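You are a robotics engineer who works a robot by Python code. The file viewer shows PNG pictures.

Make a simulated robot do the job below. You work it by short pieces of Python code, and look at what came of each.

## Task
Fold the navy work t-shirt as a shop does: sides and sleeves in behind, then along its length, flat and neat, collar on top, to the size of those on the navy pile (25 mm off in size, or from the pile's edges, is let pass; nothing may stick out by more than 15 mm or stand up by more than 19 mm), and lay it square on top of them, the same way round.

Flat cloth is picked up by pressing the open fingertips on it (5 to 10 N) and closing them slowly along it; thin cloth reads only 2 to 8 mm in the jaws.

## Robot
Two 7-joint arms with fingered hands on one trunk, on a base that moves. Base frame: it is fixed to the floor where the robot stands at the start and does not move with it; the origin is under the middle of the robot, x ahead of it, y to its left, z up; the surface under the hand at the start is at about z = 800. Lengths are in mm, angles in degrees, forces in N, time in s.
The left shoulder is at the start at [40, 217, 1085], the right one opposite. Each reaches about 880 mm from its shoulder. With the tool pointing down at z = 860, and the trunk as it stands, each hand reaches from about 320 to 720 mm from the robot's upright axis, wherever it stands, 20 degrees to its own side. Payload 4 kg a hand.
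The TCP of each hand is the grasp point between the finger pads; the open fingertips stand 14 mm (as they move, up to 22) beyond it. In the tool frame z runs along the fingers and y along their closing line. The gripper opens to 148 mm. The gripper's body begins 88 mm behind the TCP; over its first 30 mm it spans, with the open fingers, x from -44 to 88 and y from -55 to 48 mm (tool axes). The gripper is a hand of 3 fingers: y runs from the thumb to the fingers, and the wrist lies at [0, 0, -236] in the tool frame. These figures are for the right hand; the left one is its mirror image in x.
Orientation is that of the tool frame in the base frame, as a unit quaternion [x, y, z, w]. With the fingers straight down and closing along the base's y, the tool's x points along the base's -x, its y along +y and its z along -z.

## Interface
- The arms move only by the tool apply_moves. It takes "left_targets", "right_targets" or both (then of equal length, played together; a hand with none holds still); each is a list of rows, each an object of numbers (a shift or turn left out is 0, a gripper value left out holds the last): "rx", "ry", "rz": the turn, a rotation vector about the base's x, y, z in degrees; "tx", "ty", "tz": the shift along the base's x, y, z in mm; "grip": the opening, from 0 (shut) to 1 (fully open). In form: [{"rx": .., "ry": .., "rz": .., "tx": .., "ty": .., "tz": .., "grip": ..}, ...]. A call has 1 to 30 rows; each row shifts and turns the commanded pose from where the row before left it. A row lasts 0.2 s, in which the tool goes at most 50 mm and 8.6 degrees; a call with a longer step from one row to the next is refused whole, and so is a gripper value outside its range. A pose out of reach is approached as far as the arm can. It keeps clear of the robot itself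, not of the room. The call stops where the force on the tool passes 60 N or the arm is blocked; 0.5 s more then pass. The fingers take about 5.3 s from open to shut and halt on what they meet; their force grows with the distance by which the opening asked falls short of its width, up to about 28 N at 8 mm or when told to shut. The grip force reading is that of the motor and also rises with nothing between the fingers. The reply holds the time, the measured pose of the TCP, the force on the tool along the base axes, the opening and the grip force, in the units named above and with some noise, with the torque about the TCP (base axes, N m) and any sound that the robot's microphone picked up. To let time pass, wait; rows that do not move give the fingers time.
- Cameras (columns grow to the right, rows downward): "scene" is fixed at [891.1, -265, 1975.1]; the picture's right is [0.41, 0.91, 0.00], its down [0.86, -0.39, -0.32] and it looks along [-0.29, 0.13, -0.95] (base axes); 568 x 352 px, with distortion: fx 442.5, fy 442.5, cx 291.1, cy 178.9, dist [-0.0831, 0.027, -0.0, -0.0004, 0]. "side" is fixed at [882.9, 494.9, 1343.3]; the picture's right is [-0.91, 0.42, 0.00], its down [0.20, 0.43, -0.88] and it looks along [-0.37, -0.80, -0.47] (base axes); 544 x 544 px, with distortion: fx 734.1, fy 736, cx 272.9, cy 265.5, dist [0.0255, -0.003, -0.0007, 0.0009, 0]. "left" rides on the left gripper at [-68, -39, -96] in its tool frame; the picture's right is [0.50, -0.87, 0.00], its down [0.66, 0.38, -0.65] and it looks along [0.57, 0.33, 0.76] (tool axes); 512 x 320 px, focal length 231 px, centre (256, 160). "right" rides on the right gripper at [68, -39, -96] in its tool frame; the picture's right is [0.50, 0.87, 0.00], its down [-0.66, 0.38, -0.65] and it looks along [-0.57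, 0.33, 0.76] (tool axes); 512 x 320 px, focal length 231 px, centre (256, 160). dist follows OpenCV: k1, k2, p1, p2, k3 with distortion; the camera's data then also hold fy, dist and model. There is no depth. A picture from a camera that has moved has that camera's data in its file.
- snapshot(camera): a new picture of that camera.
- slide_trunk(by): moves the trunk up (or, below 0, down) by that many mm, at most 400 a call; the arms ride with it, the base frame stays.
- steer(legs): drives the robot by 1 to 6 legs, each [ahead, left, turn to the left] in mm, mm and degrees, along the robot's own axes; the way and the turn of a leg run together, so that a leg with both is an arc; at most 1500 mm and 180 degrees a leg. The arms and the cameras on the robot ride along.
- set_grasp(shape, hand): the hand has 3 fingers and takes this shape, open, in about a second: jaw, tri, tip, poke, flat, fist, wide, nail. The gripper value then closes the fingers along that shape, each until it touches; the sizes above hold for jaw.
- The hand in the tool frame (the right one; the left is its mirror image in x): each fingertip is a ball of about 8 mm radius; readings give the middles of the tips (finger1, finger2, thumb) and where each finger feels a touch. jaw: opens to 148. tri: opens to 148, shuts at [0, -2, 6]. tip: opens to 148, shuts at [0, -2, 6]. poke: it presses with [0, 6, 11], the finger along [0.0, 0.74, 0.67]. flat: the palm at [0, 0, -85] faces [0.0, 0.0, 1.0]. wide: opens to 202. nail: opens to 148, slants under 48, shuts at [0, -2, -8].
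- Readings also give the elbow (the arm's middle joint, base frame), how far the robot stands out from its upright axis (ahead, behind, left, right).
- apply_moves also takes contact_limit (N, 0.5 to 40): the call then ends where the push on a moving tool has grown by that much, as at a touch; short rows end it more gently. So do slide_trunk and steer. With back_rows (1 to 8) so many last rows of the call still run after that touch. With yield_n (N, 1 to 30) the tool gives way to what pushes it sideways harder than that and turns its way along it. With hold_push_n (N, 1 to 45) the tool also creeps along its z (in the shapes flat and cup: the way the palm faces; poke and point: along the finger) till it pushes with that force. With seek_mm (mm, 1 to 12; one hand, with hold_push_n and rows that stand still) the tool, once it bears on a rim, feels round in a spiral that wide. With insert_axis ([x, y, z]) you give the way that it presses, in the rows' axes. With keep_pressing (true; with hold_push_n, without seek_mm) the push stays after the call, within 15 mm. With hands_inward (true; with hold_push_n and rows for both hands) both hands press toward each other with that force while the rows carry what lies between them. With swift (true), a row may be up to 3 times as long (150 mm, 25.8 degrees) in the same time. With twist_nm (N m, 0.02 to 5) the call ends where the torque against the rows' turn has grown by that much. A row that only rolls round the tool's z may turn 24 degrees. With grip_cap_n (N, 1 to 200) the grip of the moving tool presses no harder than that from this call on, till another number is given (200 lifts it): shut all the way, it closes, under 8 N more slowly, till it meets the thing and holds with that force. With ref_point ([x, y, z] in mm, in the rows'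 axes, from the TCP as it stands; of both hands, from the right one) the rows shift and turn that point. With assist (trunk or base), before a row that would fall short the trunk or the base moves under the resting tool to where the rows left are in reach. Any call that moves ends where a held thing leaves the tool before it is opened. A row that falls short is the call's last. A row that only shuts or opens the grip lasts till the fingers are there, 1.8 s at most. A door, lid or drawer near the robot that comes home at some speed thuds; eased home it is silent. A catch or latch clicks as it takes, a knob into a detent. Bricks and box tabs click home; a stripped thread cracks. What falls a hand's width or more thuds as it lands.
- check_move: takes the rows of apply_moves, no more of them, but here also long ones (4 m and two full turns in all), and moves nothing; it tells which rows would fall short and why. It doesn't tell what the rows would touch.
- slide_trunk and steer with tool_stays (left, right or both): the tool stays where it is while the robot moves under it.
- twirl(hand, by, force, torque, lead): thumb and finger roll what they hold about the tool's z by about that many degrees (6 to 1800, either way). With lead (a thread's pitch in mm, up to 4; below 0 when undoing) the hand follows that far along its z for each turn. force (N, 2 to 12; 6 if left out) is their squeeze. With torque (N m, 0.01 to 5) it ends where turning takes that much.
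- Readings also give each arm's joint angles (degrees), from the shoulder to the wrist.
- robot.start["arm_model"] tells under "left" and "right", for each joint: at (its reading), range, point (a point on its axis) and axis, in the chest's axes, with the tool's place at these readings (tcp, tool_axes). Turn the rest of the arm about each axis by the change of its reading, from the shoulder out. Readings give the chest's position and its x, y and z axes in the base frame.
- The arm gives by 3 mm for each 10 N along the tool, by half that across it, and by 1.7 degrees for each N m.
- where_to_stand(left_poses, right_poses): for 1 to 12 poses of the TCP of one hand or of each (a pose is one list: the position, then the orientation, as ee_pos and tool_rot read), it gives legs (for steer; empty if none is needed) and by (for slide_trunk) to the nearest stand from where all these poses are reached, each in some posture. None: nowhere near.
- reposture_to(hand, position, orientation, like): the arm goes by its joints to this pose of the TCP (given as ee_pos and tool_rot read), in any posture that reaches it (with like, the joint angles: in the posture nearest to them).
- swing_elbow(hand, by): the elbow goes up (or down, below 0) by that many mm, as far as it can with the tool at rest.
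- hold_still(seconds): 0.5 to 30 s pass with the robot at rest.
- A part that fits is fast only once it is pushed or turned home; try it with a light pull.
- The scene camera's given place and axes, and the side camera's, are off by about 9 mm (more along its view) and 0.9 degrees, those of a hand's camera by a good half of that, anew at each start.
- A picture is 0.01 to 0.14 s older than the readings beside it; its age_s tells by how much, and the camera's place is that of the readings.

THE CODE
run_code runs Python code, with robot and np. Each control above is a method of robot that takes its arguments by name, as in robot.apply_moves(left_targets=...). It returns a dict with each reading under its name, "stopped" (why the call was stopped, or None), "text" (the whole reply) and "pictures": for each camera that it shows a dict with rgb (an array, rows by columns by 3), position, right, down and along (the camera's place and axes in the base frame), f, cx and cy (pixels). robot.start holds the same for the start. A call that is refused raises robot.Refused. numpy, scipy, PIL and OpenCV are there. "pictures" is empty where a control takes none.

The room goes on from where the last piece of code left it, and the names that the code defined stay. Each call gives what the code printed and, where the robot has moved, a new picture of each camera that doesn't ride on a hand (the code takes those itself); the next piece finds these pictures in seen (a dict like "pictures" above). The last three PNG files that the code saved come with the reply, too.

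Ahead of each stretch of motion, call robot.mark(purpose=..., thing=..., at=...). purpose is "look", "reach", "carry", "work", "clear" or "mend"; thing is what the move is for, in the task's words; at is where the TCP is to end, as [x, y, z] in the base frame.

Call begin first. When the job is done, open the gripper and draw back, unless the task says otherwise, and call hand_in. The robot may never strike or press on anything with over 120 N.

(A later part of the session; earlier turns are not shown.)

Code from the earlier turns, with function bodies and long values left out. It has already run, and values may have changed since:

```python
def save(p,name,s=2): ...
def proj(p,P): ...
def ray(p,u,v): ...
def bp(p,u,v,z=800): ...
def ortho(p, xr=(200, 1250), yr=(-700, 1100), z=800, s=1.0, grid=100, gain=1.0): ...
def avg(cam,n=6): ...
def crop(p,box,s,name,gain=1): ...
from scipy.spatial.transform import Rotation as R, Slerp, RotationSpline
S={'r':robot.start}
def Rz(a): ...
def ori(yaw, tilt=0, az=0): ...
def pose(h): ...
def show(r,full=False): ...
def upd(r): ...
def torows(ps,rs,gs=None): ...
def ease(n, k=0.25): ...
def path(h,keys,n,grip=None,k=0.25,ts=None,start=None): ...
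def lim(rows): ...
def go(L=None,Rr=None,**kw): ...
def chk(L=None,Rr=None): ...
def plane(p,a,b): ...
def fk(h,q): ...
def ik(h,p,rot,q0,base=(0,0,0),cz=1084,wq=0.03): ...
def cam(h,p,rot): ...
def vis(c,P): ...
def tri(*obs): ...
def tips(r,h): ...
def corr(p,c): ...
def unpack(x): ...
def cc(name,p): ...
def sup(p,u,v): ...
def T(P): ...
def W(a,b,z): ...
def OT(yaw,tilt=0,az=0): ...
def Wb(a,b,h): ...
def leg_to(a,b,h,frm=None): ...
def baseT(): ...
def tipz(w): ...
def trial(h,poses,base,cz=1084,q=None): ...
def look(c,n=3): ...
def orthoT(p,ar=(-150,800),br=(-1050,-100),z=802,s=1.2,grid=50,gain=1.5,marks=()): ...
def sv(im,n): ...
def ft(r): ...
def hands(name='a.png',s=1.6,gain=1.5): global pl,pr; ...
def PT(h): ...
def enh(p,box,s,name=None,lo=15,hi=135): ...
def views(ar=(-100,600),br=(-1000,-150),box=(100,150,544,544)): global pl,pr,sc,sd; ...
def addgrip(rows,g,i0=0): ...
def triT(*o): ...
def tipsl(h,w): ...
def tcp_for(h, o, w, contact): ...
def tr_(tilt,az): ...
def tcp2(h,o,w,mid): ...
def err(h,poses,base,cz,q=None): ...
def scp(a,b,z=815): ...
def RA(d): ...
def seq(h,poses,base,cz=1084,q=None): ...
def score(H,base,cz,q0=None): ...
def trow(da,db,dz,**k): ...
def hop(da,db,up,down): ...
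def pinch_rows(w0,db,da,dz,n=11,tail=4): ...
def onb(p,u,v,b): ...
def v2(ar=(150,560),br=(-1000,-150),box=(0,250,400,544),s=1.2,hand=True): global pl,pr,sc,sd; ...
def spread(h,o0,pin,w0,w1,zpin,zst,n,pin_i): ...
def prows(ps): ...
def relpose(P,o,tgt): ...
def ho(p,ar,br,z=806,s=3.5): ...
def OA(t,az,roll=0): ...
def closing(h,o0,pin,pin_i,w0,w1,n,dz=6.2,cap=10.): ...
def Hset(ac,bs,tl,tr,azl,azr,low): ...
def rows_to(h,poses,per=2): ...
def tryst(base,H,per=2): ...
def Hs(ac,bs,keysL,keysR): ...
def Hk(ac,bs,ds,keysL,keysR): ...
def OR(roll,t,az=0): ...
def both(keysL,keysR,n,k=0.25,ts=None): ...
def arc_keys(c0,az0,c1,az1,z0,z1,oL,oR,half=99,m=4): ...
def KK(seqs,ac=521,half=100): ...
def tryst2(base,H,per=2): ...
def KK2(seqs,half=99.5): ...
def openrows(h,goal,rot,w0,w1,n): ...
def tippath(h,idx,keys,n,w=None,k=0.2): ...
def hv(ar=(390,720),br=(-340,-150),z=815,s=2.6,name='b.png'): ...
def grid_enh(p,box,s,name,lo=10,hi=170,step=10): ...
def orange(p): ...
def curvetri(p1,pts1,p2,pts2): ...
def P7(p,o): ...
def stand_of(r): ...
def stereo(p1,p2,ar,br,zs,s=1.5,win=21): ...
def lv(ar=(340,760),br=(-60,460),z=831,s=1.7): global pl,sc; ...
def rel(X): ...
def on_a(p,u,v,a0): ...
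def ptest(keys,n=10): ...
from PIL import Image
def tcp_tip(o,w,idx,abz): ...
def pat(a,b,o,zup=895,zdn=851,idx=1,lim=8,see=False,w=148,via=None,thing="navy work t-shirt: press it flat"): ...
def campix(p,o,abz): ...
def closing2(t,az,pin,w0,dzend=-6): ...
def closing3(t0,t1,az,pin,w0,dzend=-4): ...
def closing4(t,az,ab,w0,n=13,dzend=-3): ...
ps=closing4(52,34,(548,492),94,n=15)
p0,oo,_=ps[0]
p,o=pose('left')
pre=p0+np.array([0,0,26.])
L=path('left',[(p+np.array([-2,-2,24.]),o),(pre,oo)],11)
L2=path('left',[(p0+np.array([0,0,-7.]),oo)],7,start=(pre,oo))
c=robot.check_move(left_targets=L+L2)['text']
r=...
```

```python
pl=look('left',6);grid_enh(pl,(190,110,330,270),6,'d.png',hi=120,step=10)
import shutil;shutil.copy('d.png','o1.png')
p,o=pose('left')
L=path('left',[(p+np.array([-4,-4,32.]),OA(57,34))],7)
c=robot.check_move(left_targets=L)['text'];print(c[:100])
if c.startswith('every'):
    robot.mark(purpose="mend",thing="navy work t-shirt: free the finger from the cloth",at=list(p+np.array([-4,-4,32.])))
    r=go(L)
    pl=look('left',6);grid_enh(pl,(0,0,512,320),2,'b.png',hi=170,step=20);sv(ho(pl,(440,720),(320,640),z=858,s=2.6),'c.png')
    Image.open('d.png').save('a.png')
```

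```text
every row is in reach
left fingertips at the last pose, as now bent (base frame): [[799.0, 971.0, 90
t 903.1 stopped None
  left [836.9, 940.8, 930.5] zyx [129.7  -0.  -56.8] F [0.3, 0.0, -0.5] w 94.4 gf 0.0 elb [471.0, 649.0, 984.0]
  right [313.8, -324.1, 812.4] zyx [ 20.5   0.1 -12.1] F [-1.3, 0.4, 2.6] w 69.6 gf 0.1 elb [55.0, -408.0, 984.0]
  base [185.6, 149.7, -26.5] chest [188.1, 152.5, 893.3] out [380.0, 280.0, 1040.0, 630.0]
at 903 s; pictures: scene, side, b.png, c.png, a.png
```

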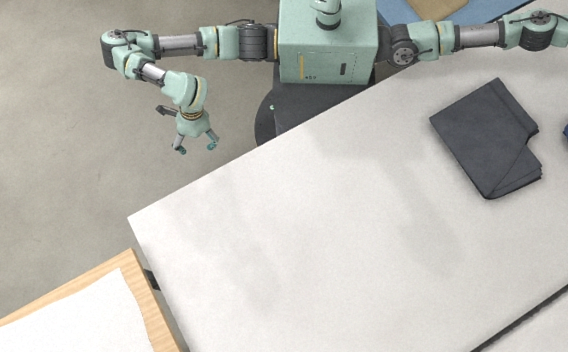

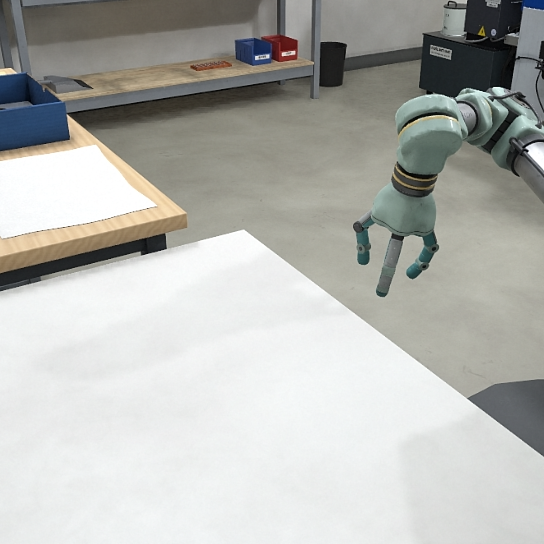

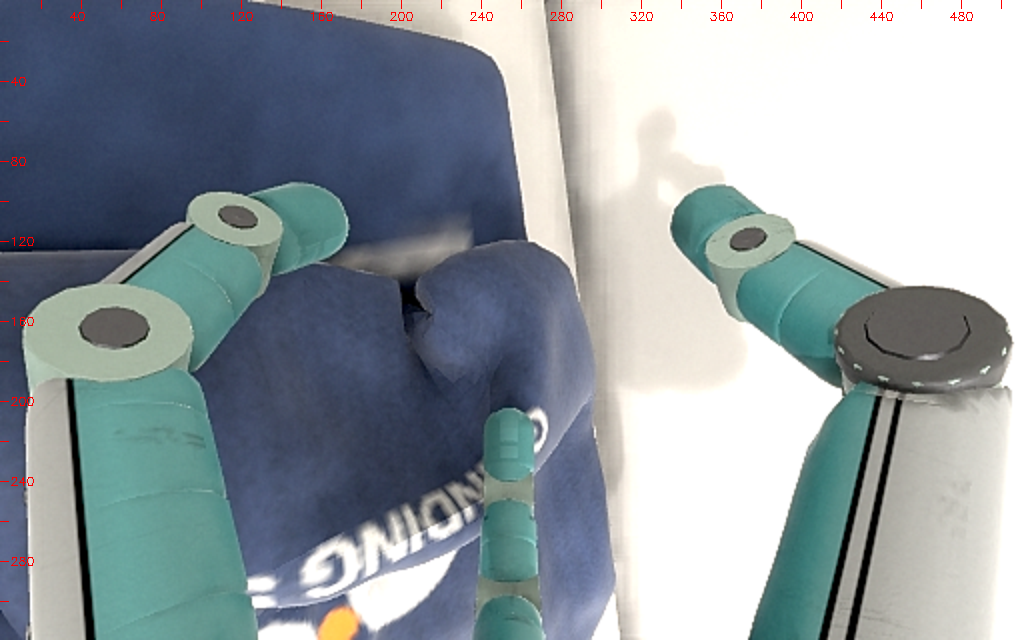

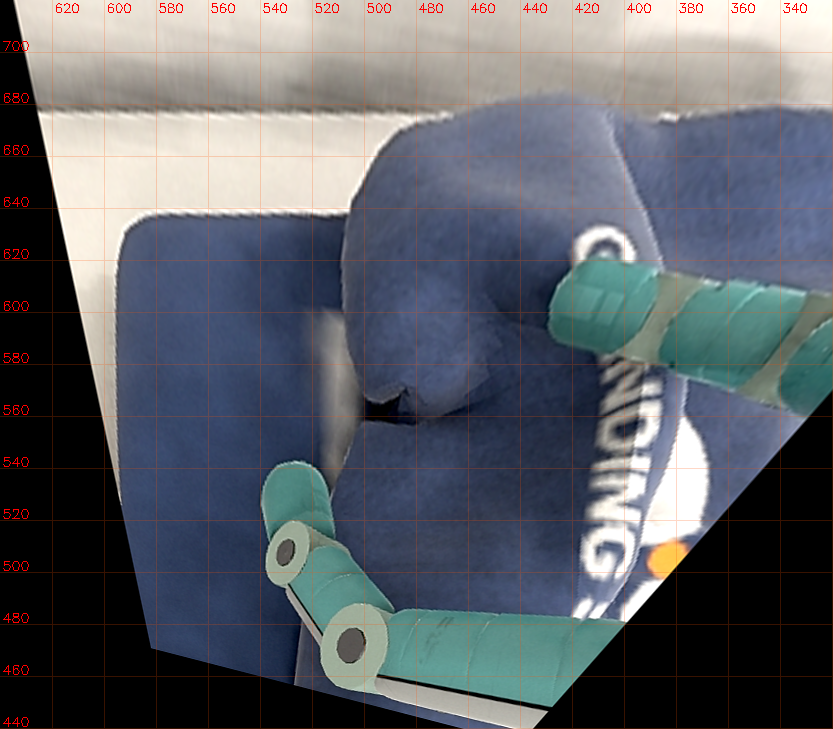

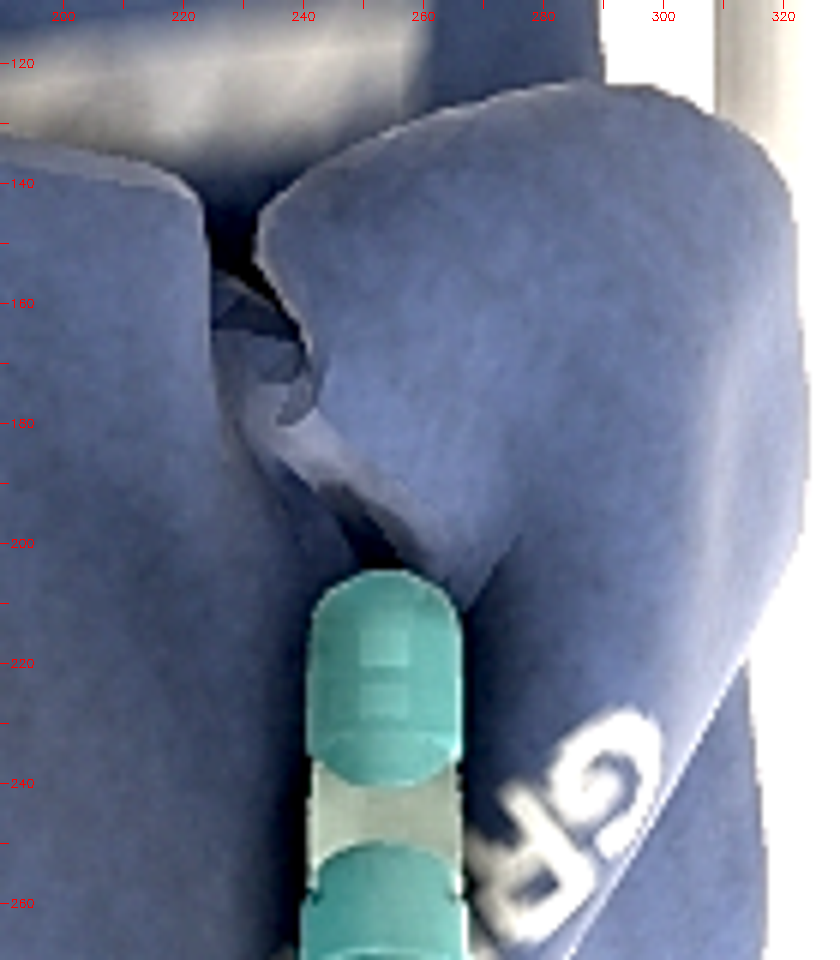

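```python
ps=closing4(54,34,(559,487),108,n=17)
p0,oo,_=ps[0];print(T(p0),[T(p0+oo.apply(x)).round() for x in tipsl('left',108)])
L=path('left',[(p0+np.array([0,0,-6.]),oo)],11)
for i,row in enumerate(L): row['grip']=min(108,94.4+(i+1)*5)/148
c=robot.check_move(left_targets=L+prows(ps))['text'];print(c[:200])
if c.startswith('every'):
    robot.mark(purpose="reach",thing="navy work t-shirt: the fold, to draw it to the pile's fold edge",at=list(p0))
    r=go(L,contact_limit=7)
    print(PT('left'),[T(t).round() for t in tips(S['r'],'left')],r.get('left_touch'),r['left_wrist_torque'])
    lv(ar=(440,720),br=(360,640),z=852,s=2.6)
```

```text
[559.         487.         880.45851868] [array([519., 523., 849.]), array([579., 434., 855.]), array([592., 512., 927.])]
every row is in reach
left fingertips at the last pose, as now bent (base frame): [[817.0, 965.0, 820.0], [876.0, 893.0, 836.0], [876.0, 969.0, 894.0]]
t 906.5 stopped stopped in row 11 (left hand): the force on the tool changed by as much as was asked; the commanded pose now lies on the row's line, as far along as the tool got
  left [850.4, 940.2, 879.8] zyx [129.2   3.5 -54.2] F [-0.3, 1.7, 4.6] w 106.6 gf 0.1 elb [491.0, 645.0, 960.0]
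  right [313.6, -324.4, 812.2] zyx [ 20.5   0.1 -12.1] F [-1.1, 0.0, 3.2] w 69.6 gf 0.0 elb [55.0, -408.0, 984.0]
  base [185.7, 149.7, -26.5] chest [187.6, 152.1, 893.3] out [380.0, 280.0, 1050.0, 630.0]
[557.27595427 487.38795316 879.8       ] [array([518., 522., 848.]), array([578., 434., 855.]), array([590., 513., 927.])] [[-54.5, 35.6, 14.7], None, None] [-0.14, 0.0, -0.02]
at 907 s; pictures: scene, side, b.png, a.png, c.png
```

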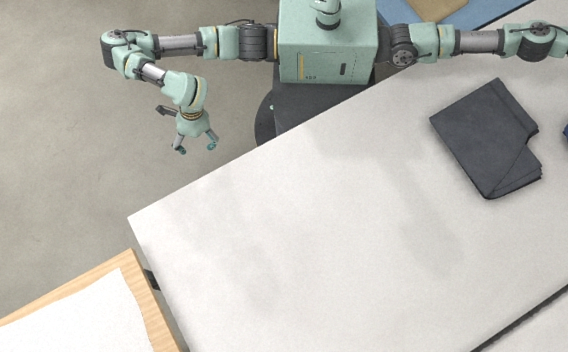

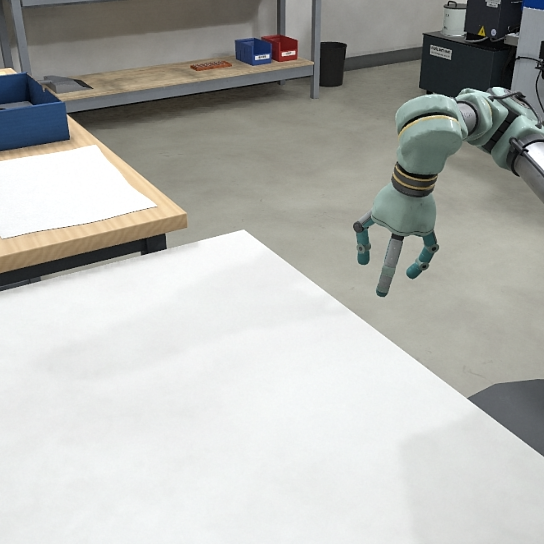

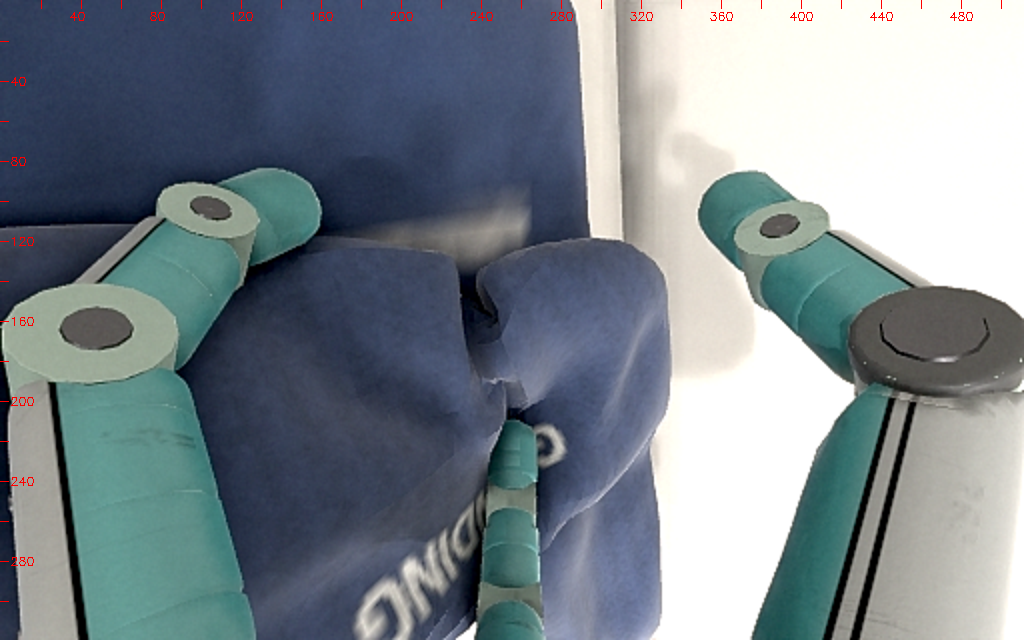

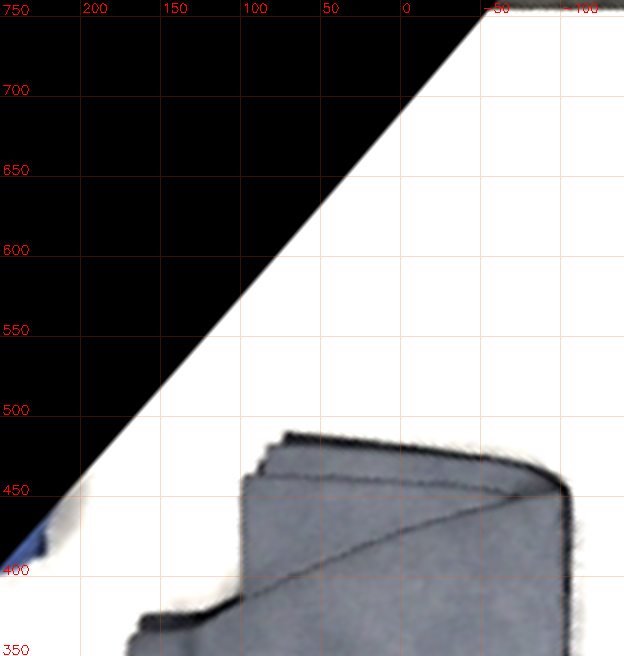

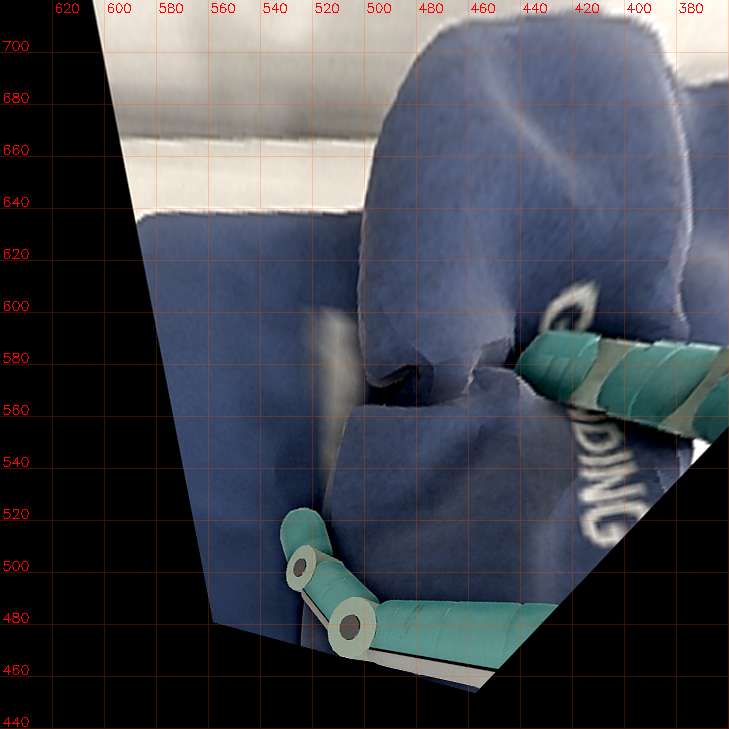

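```python
robot.mark(purpose="work",thing="navy work t-shirt: pinch the fold",at=list(ps[-1][0]))
Lall=prows(ps)+[dict(grip=0.05),dict(grip=0.0),dict(grip=0.0)]
r=go(Lall[:10])
print(PT('left'),[T(t).round() for t in tips(S['r'],'left')],r.get('left_touch'),r['left_fingertips'])
lv(ar=(440,720),br=(360,640),z=852,s=2.6)
```

```text
t 909.2 stopped None
  left [850.8, 939.5, 867.9] zyx [129.1   5.5 -54.3] F [1.0, 0.9, 4.4] w 54.5 gf 0.0 elb [486.0, 649.0, 950.0]
  right [313.6, -324.5, 812.2] zyx [ 20.5   0.1 -12.1] F [-1.3, -0.4, 3.0] w 69.6 gf 0.2 elb [55.0, -408.0, 984.0]
  base [185.7, 149.7, -26.5] chest [187.8, 151.9, 893.3] out [380.0, 280.0, 1040.0, 630.0]
[557.60608884 486.65241855 867.9       ] [array([539., 507., 850.]), array([571., 458., 854.]), array([576., 502., 893.])] None [[-28.8, 15.0, 4.9], [29.5, 16.0, 6.1], [-0.3, -34.3, 4.8]]
at 910 s; pictures: scene, side, b.png, a.png, c.png
```

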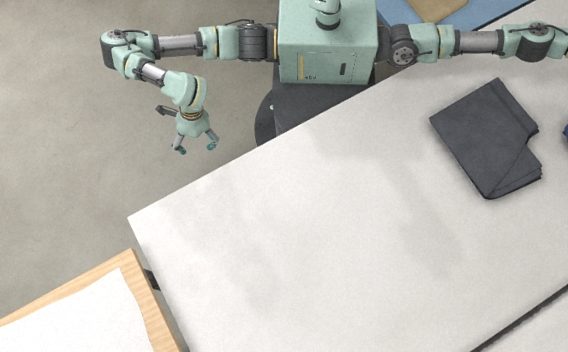

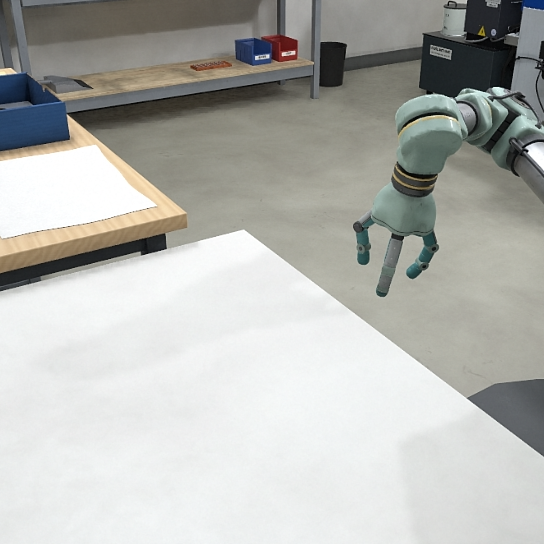

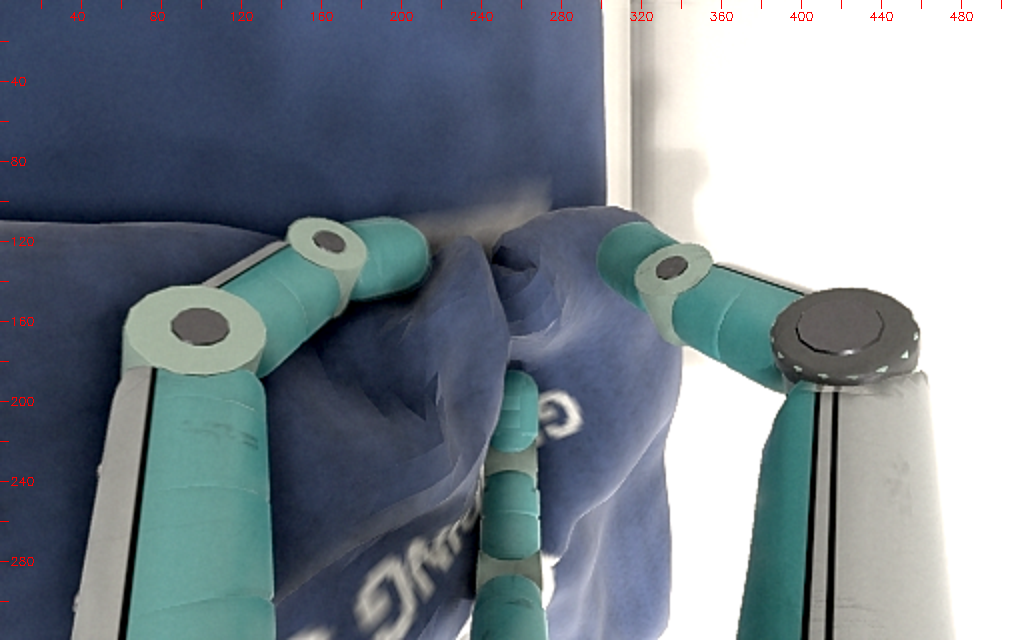

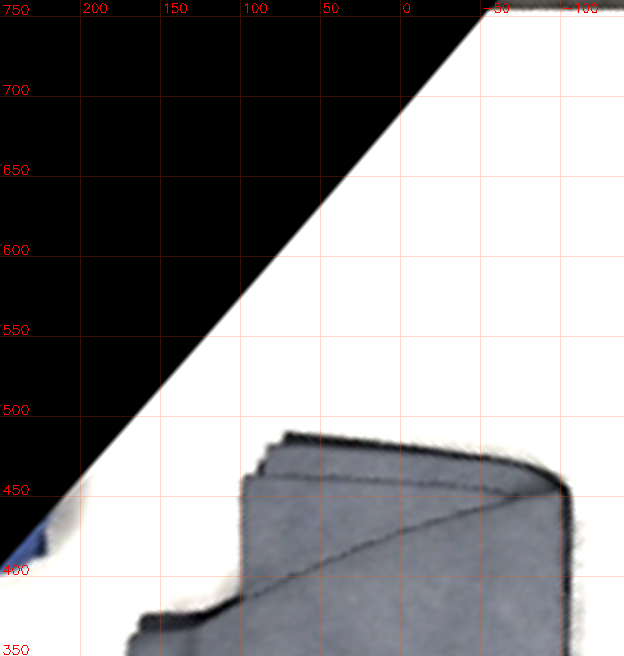

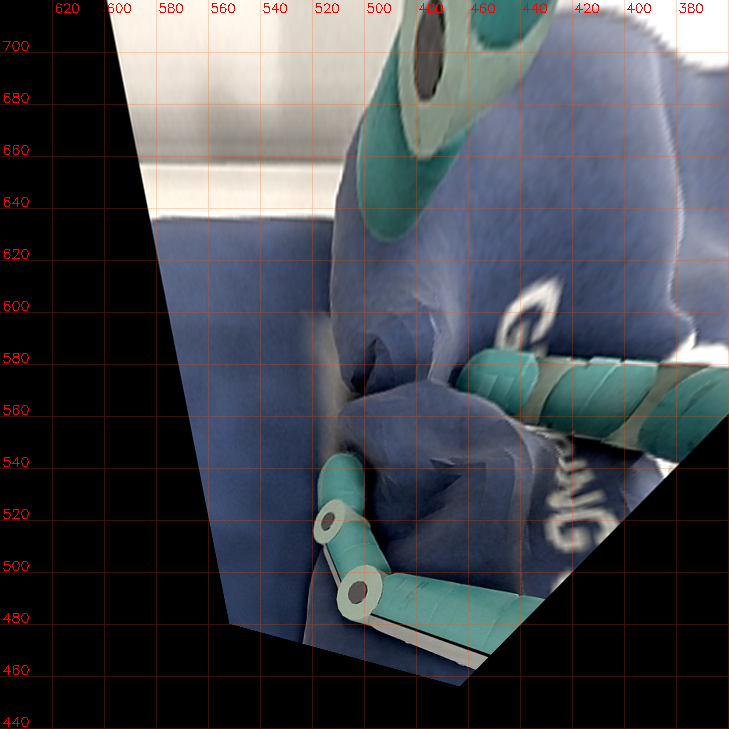

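```python
L=[dict(x) for x in Lall[10:]]
for i in range(3): L[i]['tz']=L[i].get('tz',0)-1.0
r=go(L)
print(PT('left'),[T(t).round() for t in tips(S['r'],'left')],r.get('left_touch'),r['left_fingertips'])
lv(ar=(440,720),br=(360,640),z=852,s=2.6)
```

```text
t 912.0 stopped None
  left [849.0, 939.4, 858.4] zyx [129.3   9.5 -54.1] F [-2.2, 0.9, 7.0] w 20.8 gf 28.2 elb [482.0, 653.0, 941.0]
  right [313.3, -324.8, 812.0] zyx [ 20.5   0.1 -12.1] F [-1.3, 0.0, 2.9] w 69.6 gf 0.1 elb [55.0, -408.0, 984.0]
  base [185.7, 149.7, -26.5] chest [187.2, 151.7, 893.3] out [380.0, 280.0, 1020.0, 630.0]
[555.80488505 486.72768402 858.4       ] [array([551., 494., 856.]), array([560., 478., 856.]), array([563., 493., 867.])] None [[-8.9, 0.4, 1.0], [8.9, 3.8, 1.6], [0.7, -12.7, 2.3]]
at 912 s; pictures: scene, side, b.png, a.png, c.png
```

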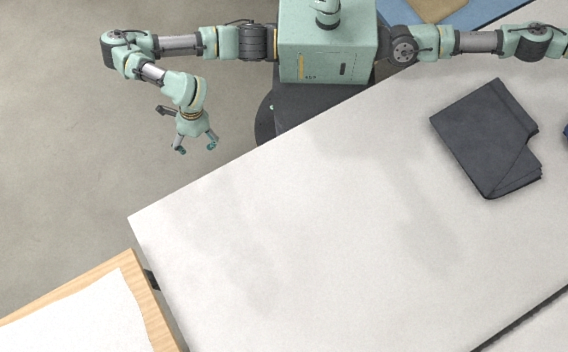

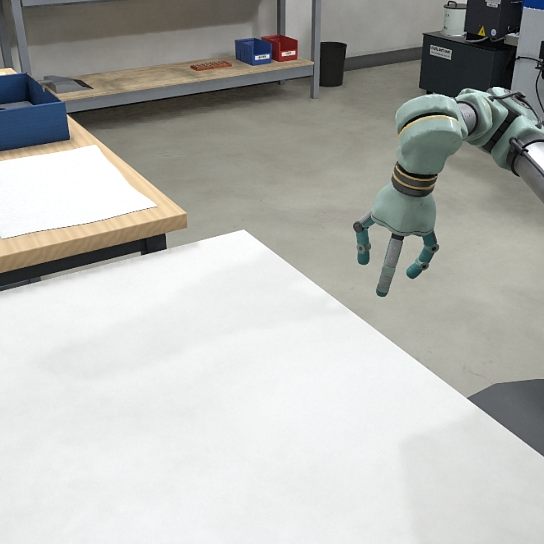

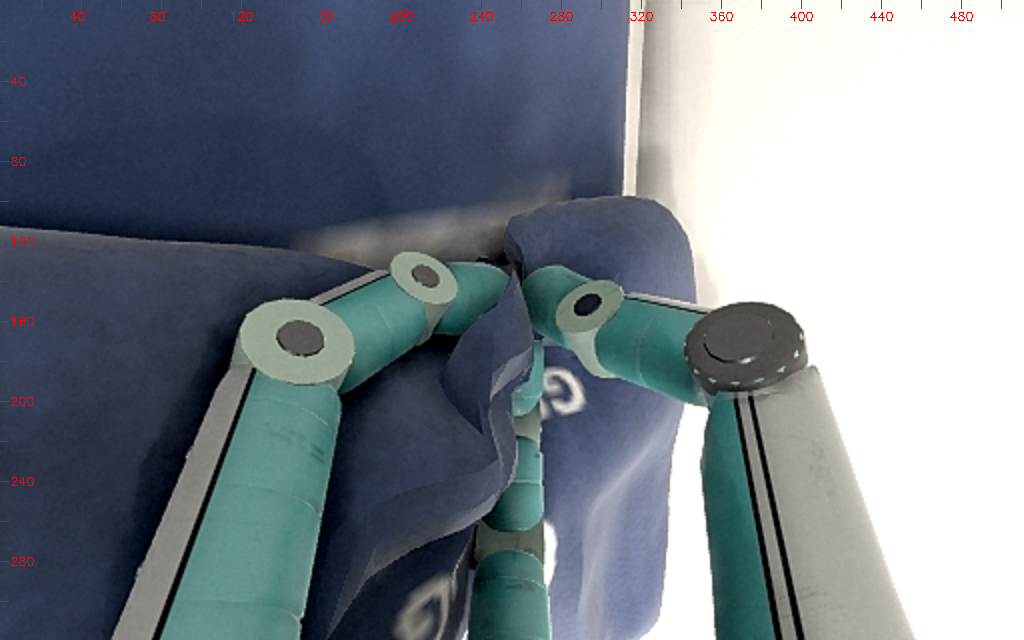

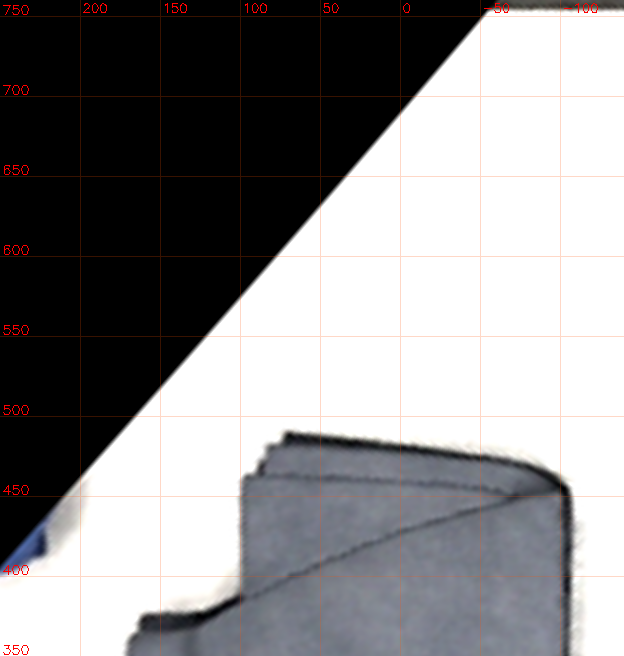

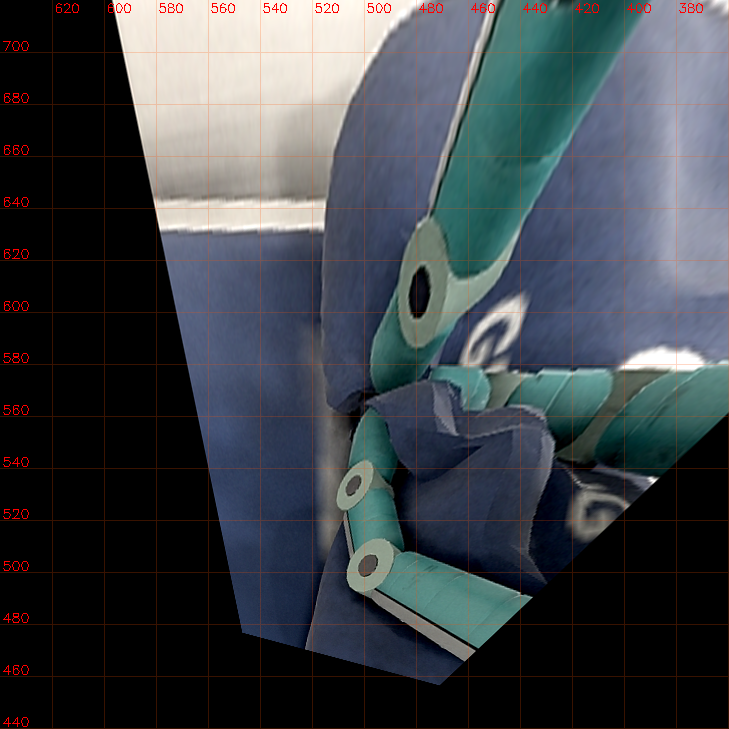

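```python
def pose_w(t,az,w,pin3,dzo):
    o0=OA(t,az);tt=tipsl('left',w);d=o0.apply(tt[0]-tt[1]);D=np.linalg.norm(d)
    ax=np.cross(d/D,[0,0,1.]);ax/=np.linalg.norm(ax)
    ang=np.clip(np.arcsin(np.clip(dzo/D,-1,1)),-np.radians(10),np.radians(10))
    o=R.from_rotvec(ax*ang)*o0
    return W(*pin3)-o.apply(tt[1]),o,w/148
n=15;ps=[]
for i in range(n+1):
    f=i/n
    ps.append(pose_w(54,34,21+(104-21)*f,(560+17*f,478-44*f,853+3*min(1,f*2)),-6+16*min(1,f*2.5)))
print(T(ps[0][0]),T(ps[-1][0]))
L=prows(ps)
L2=path('left',[(ps[-1][0]+np.array([-3,-3,48.]),OA(57,34))],8,start=ps[-1][:2])
c=robot.check_move(left_targets=L+L2)['text'];print(c[:200])
if c.startswith('every'):
    robot.mark(purpose="mend",thing="navy work t-shirt: give the gathered upper half back",at=list(ps[-1][0]))
    r=go(L+L2)
    lv(ar=(420,720),br=(320,640),z=858,s=2.5)
    pA=pl
```

```text
[550.59141721 492.9912136  861.06083281] [560.16959014 481.80550249 888.66822364]
every row is in reach
left fingertips at the last pose, as now bent (base frame): [[853.0, 934.0, 928.0], [863.0, 919.0, 926.0], [865.0, 932.0, 938.0]]
t 917.2 stopped None
  left [859.0, 926.9, 929.6] zyx [129.5  -0.3 -57.1] F [0.1, 0.1, 0.0] w 106.3 gf 0.1 elb [487.0, 640.0, 987.0]
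  right [313.9, -324.1, 812.4] zyx [ 20.5   0.1 -12.1] F [-1.1, 0.5, 4.0] w 69.6 gf 0.1 elb [55.0, -408.0, 984.0]
  base [185.6, 149.7, -26.5] chest [188.2, 152.4, 893.3] out [380.0, 280.0, 1040.0, 630.0]
at 917 s; pictures: scene, side, b.png, a.png, c.png
```

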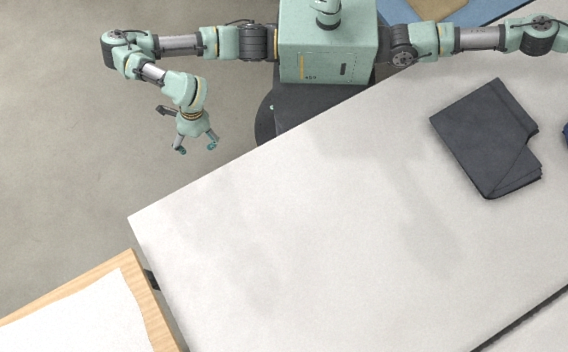

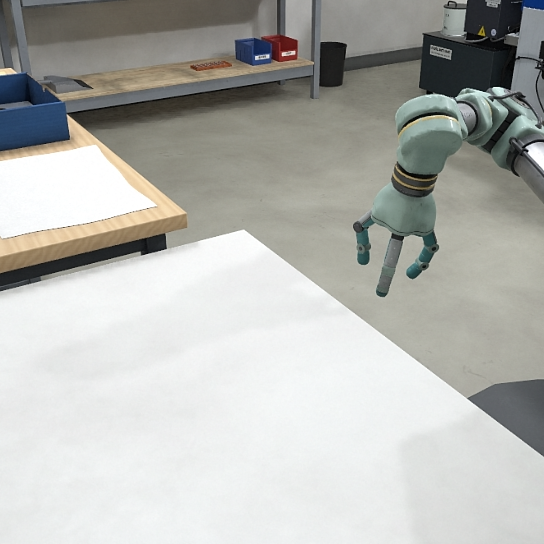

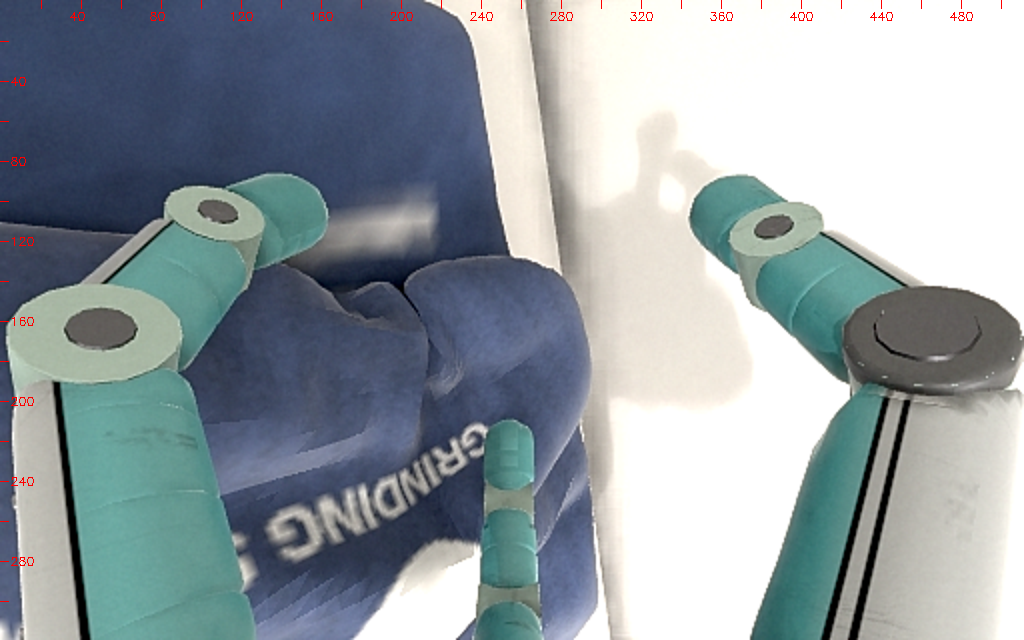

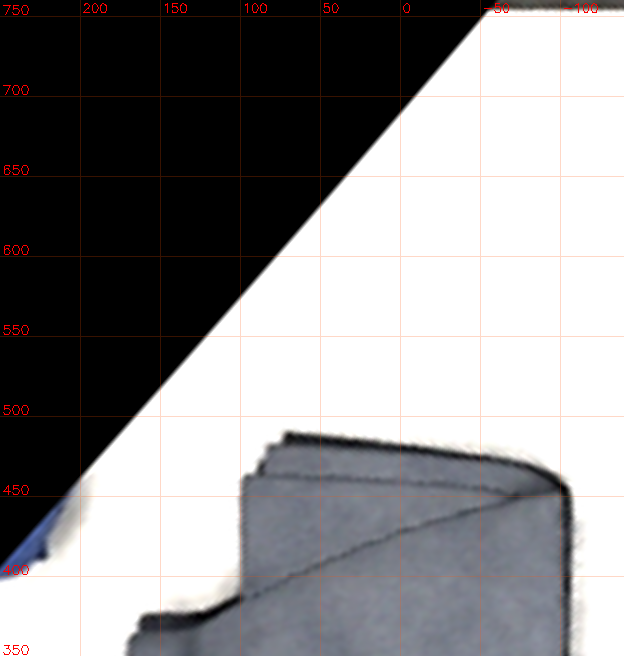

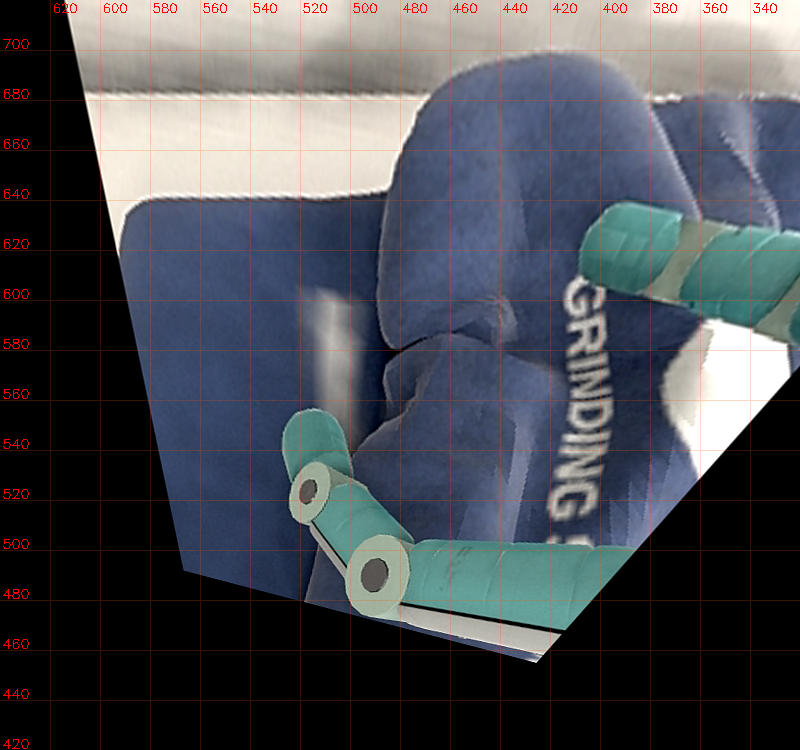

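```python
def closing5(t0,t1,az,pin,w0,n=14,zi=854,dzend=-3):
    return [pose_w(t0+(t1-t0)*i/n,az,w0+(16-w0)*i/n,(pin[0],pin[1],zi+dzend*(i/n)**2),-7) for i in range(n+1)]
for az,t0,t1 in [(15,56,48),(15,58,50),(18,54,47),(18,56,48),(20,54,47)]:
    ps=closing5(t0,t1,az,(553,434),86)
    p0,oo,_=ps[0]
    pre=p0+W(-4,-2,36)-W(0,0,0);opre=OA(t0+4,az+3)
    L=path('left',[(pre,opre),(p0,oo)],10)+prows(ps)
    print(az,t0,t1,T(p0).round(),T(ps[-1][0]).round(),[T(p0+oo.apply(x)).round() for x in tipsl('left',86)],robot.check_move(left_targets=L)['text'][:110].replace('\n',' '))
```

```text
15 56 48 [550. 481. 875.] [550. 449. 858.] [array([530., 519., 847.]), array([553., 434., 854.]), array([582., 492., 914.])] left hand would fall short: row 10 (row 10: the arm is stretched; short by 7.0 mm and 1.0 degrees; the last po
15 58 50 [549. 481. 875.] [550. 449. 858.] [array([530., 519., 847.]), array([553., 434., 854.]), array([579., 492., 915.])] every row is in reach left fingertips at the last pose, as now bent (base frame): [[816.0, 939.0, 823.0], [852
18 54 47 [548. 481. 875.] [549. 449. 858.] [array([526., 518., 847.]), array([553., 434., 854.]), array([581., 494., 912.])] every row is in reach left fingertips at the last pose, as now bent (base frame): [[812.0, 937.0, 824.0], [853
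18 56 48 [548. 481. 875.] [549. 449. 858.] [array([526., 518., 847.]), array([553., 434., 854.]), array([579., 494., 914.])] every row is in reach left fingertips at the last pose, as now bent (base frame): [[813.0, 937.0, 823.0], [854
20 54 47 [547. 481. 875.] [549. 449. 858.] [array([523., 517., 847.]), array([553., 434., 854.]), array([579., 495., 912.])] every row is in reach left fingertips at the last pose, as now bent (base frame): [[810.0, 936.0, 824.0], [855
at 917 s; pictures: scene, side
```

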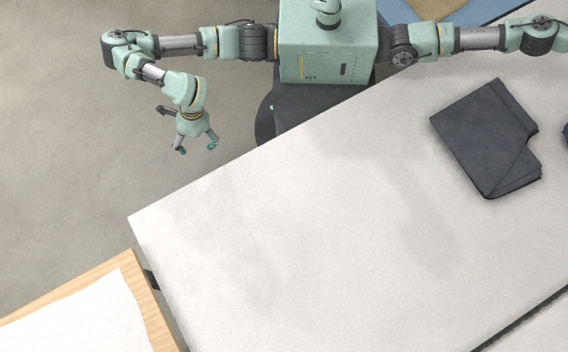

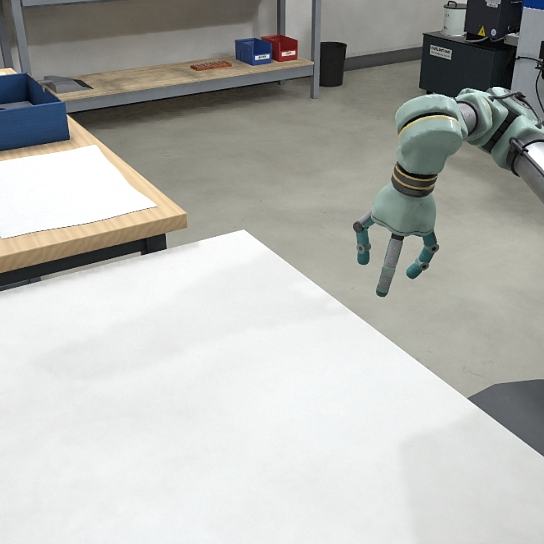

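```python
ps=closing5(55,47,18,(556,436),86)
p0,oo,_=ps[0]
pre=p0+W(-4,-2,36)-W(0,0,0);opre=OA(59,21)
L=path('left',[(pre,opre)],6)
for i,row in enumerate(L): row['grip']=max(86,106-(i+1)*5)/148
L2=path('left',[(p0+np.array([0,0,-5.]),oo)],9,start=(pre,opre))
c=robot.check_move(left_targets=L+L2+prows(ps))['text'];print(c[:200])
if c.startswith('every'):
    robot.mark(purpose="reach",thing="navy work t-shirt: the fold, to draw it to the pile's fold edge",at=list(p0))
    r=go(L);r=go(path('left',[(p0+np.array([0,0,-5.]),oo)],9),contact_limit=7)
    print(PT('left'),[T(t).round() for t in tips(S['r'],'left')],r.get('left_touch'),r['left_wrist_torque'])
    lv(ar=(420,720),br=(320,640),z=852,s=2.5)
```

```text
every row is in reach
left fingertips at the last pose, as now bent (base frame): [[815.0, 939.0, 818.0], [856.0, 845.0, 837.0], [887.0, 927.0, 893.0]]
t 919.2 stopped None
  left [840.6, 932.3, 910.8] zyx [116.4   0.2 -59. ] F [-0.1, 0.5, -0.2] w 85.1 gf 0.0 elb [461.0, 661.0, 954.0]
  right [313.8, -324.2, 812.3] zyx [ 20.5   0.1 -12.1] F [-1.7, 0.0, 4.0] w 69.6 gf 0.0 elb [55.0, -408.0, 983.0]
  base [185.7, 149.7, -26.5] chest [188.0, 152.5, 893.3] out [380.0, 280.0, 1030.0, 630.0]
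t 921.8 stopped None
  left [843.6, 932.8, 873.0] zyx [113.5   4.1 -55.4] F [-0.5, 0.9, 4.5] w 84.2 gf 0.0 elb [509.0, 635.0, 958.0]
  right [313.7, -324.5, 812.1] zyx [ 20.5   0.1 -12.1] F [-2.0, 0.2, 4.0] w 69.6 gf 0.1 elb [55.0, -408.0, 984.0]
  base [185.6, 149.7, -26.5] chest [187.8, 152.0, 894.1] out [380.0, 280.0, 1030.0, 630.0]
[549.78949867 480.68325461 873.        ] [array([529., 518., 846.]), array([555., 436., 853.]), array([582., 494., 911.])] [[-42.8, 27.9, 14.5], None, None] [-0.08, 0.06, -0.13]
at 922 s; pictures: scene, side, b.png, a.png, c.png
```

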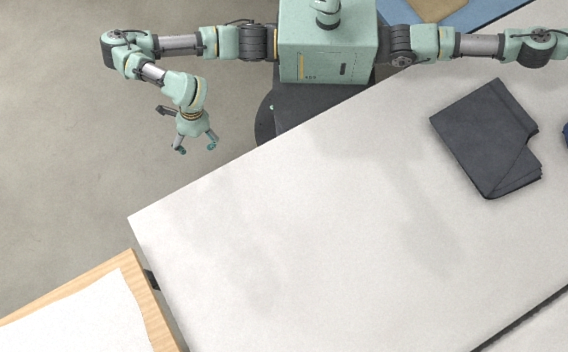

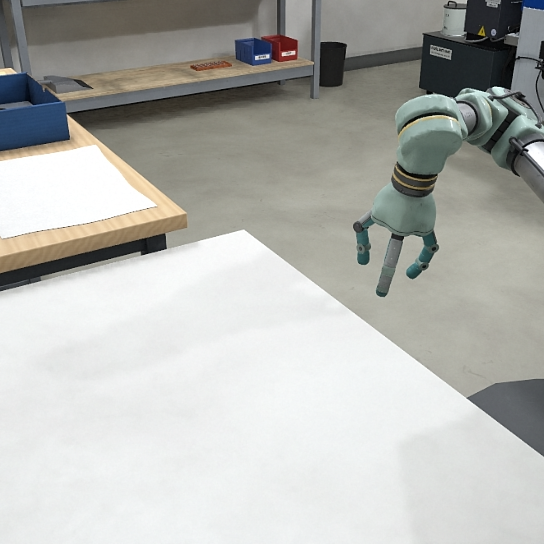

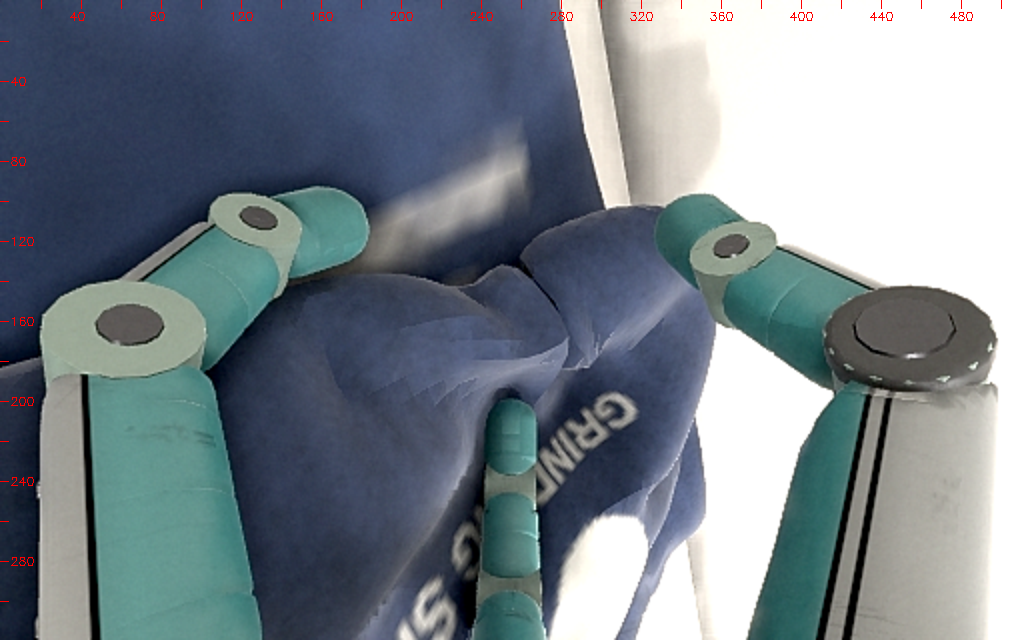

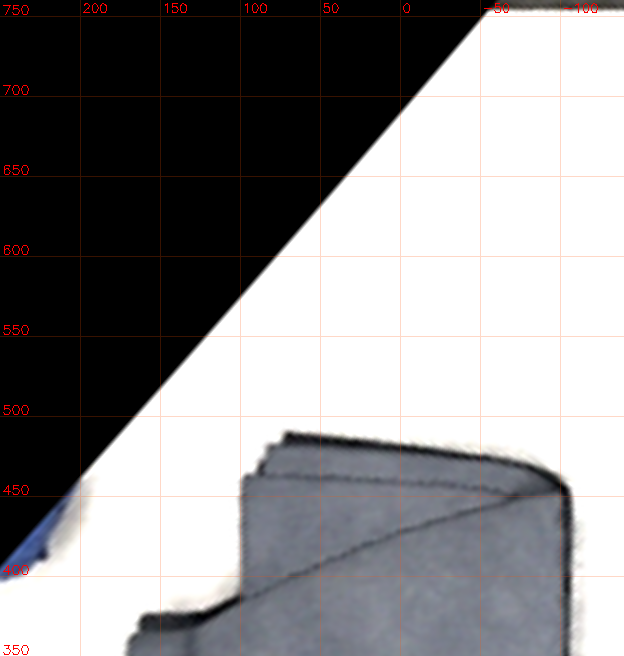

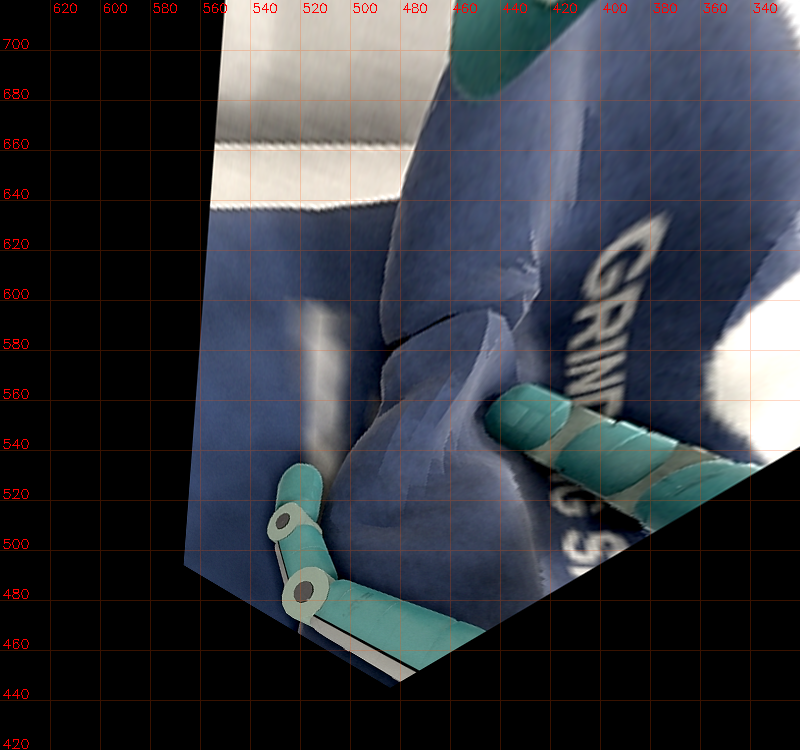

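```python
robot.mark(purpose="work",thing="navy work t-shirt: pinch the fold",at=list(ps[-1][0]))
Lall=prows(ps)+[dict(grip=0.05),dict(grip=0.0),dict(grip=0.0)]
r=go(Lall[:9])
print(PT('left'),[T(t).round() for t in tips(S['r'],'left')],r.get('left_touch'),r['left_fingertips'])
lv(ar=(420,720),br=(320,640),z=852,s=2.5)
```

```text
t 924.9 stopped stopped in row 9 (left hand): the held thing left the tool; the commanded pose is now the measured one
  left [847.8, 912.8, 864.7] zyx [113.5   7.3 -51.4] F [0.8, 1.0, 4.4] w 44.2 gf 0.1 elb [517.0, 629.0, 961.0]
  right [313.6, -324.5, 812.1] zyx [ 20.5   0.1 -12.1] F [-1.6, -0.1, 3.5] w 69.6 gf 0.0 elb [55.0, -408.0, 983.0]
  base [185.7, 149.7, -26.5] chest [187.9, 151.9, 892.4] out [380.0, 280.0, 1010.0, 630.0]
[552.02750638 460.36992595 864.7       ] [array([541., 482., 847.]), array([556., 429., 852.]), array([573., 469., 881.])] [[-30.0, 20.4, 10.4], None, None] [[-26.4, 13.8, 6.4], [29.3, 16.9, 6.1], [0.3, -27.1, 7.1]]
at 925 s; pictures: scene, side, b.png, a.png, c.png
```

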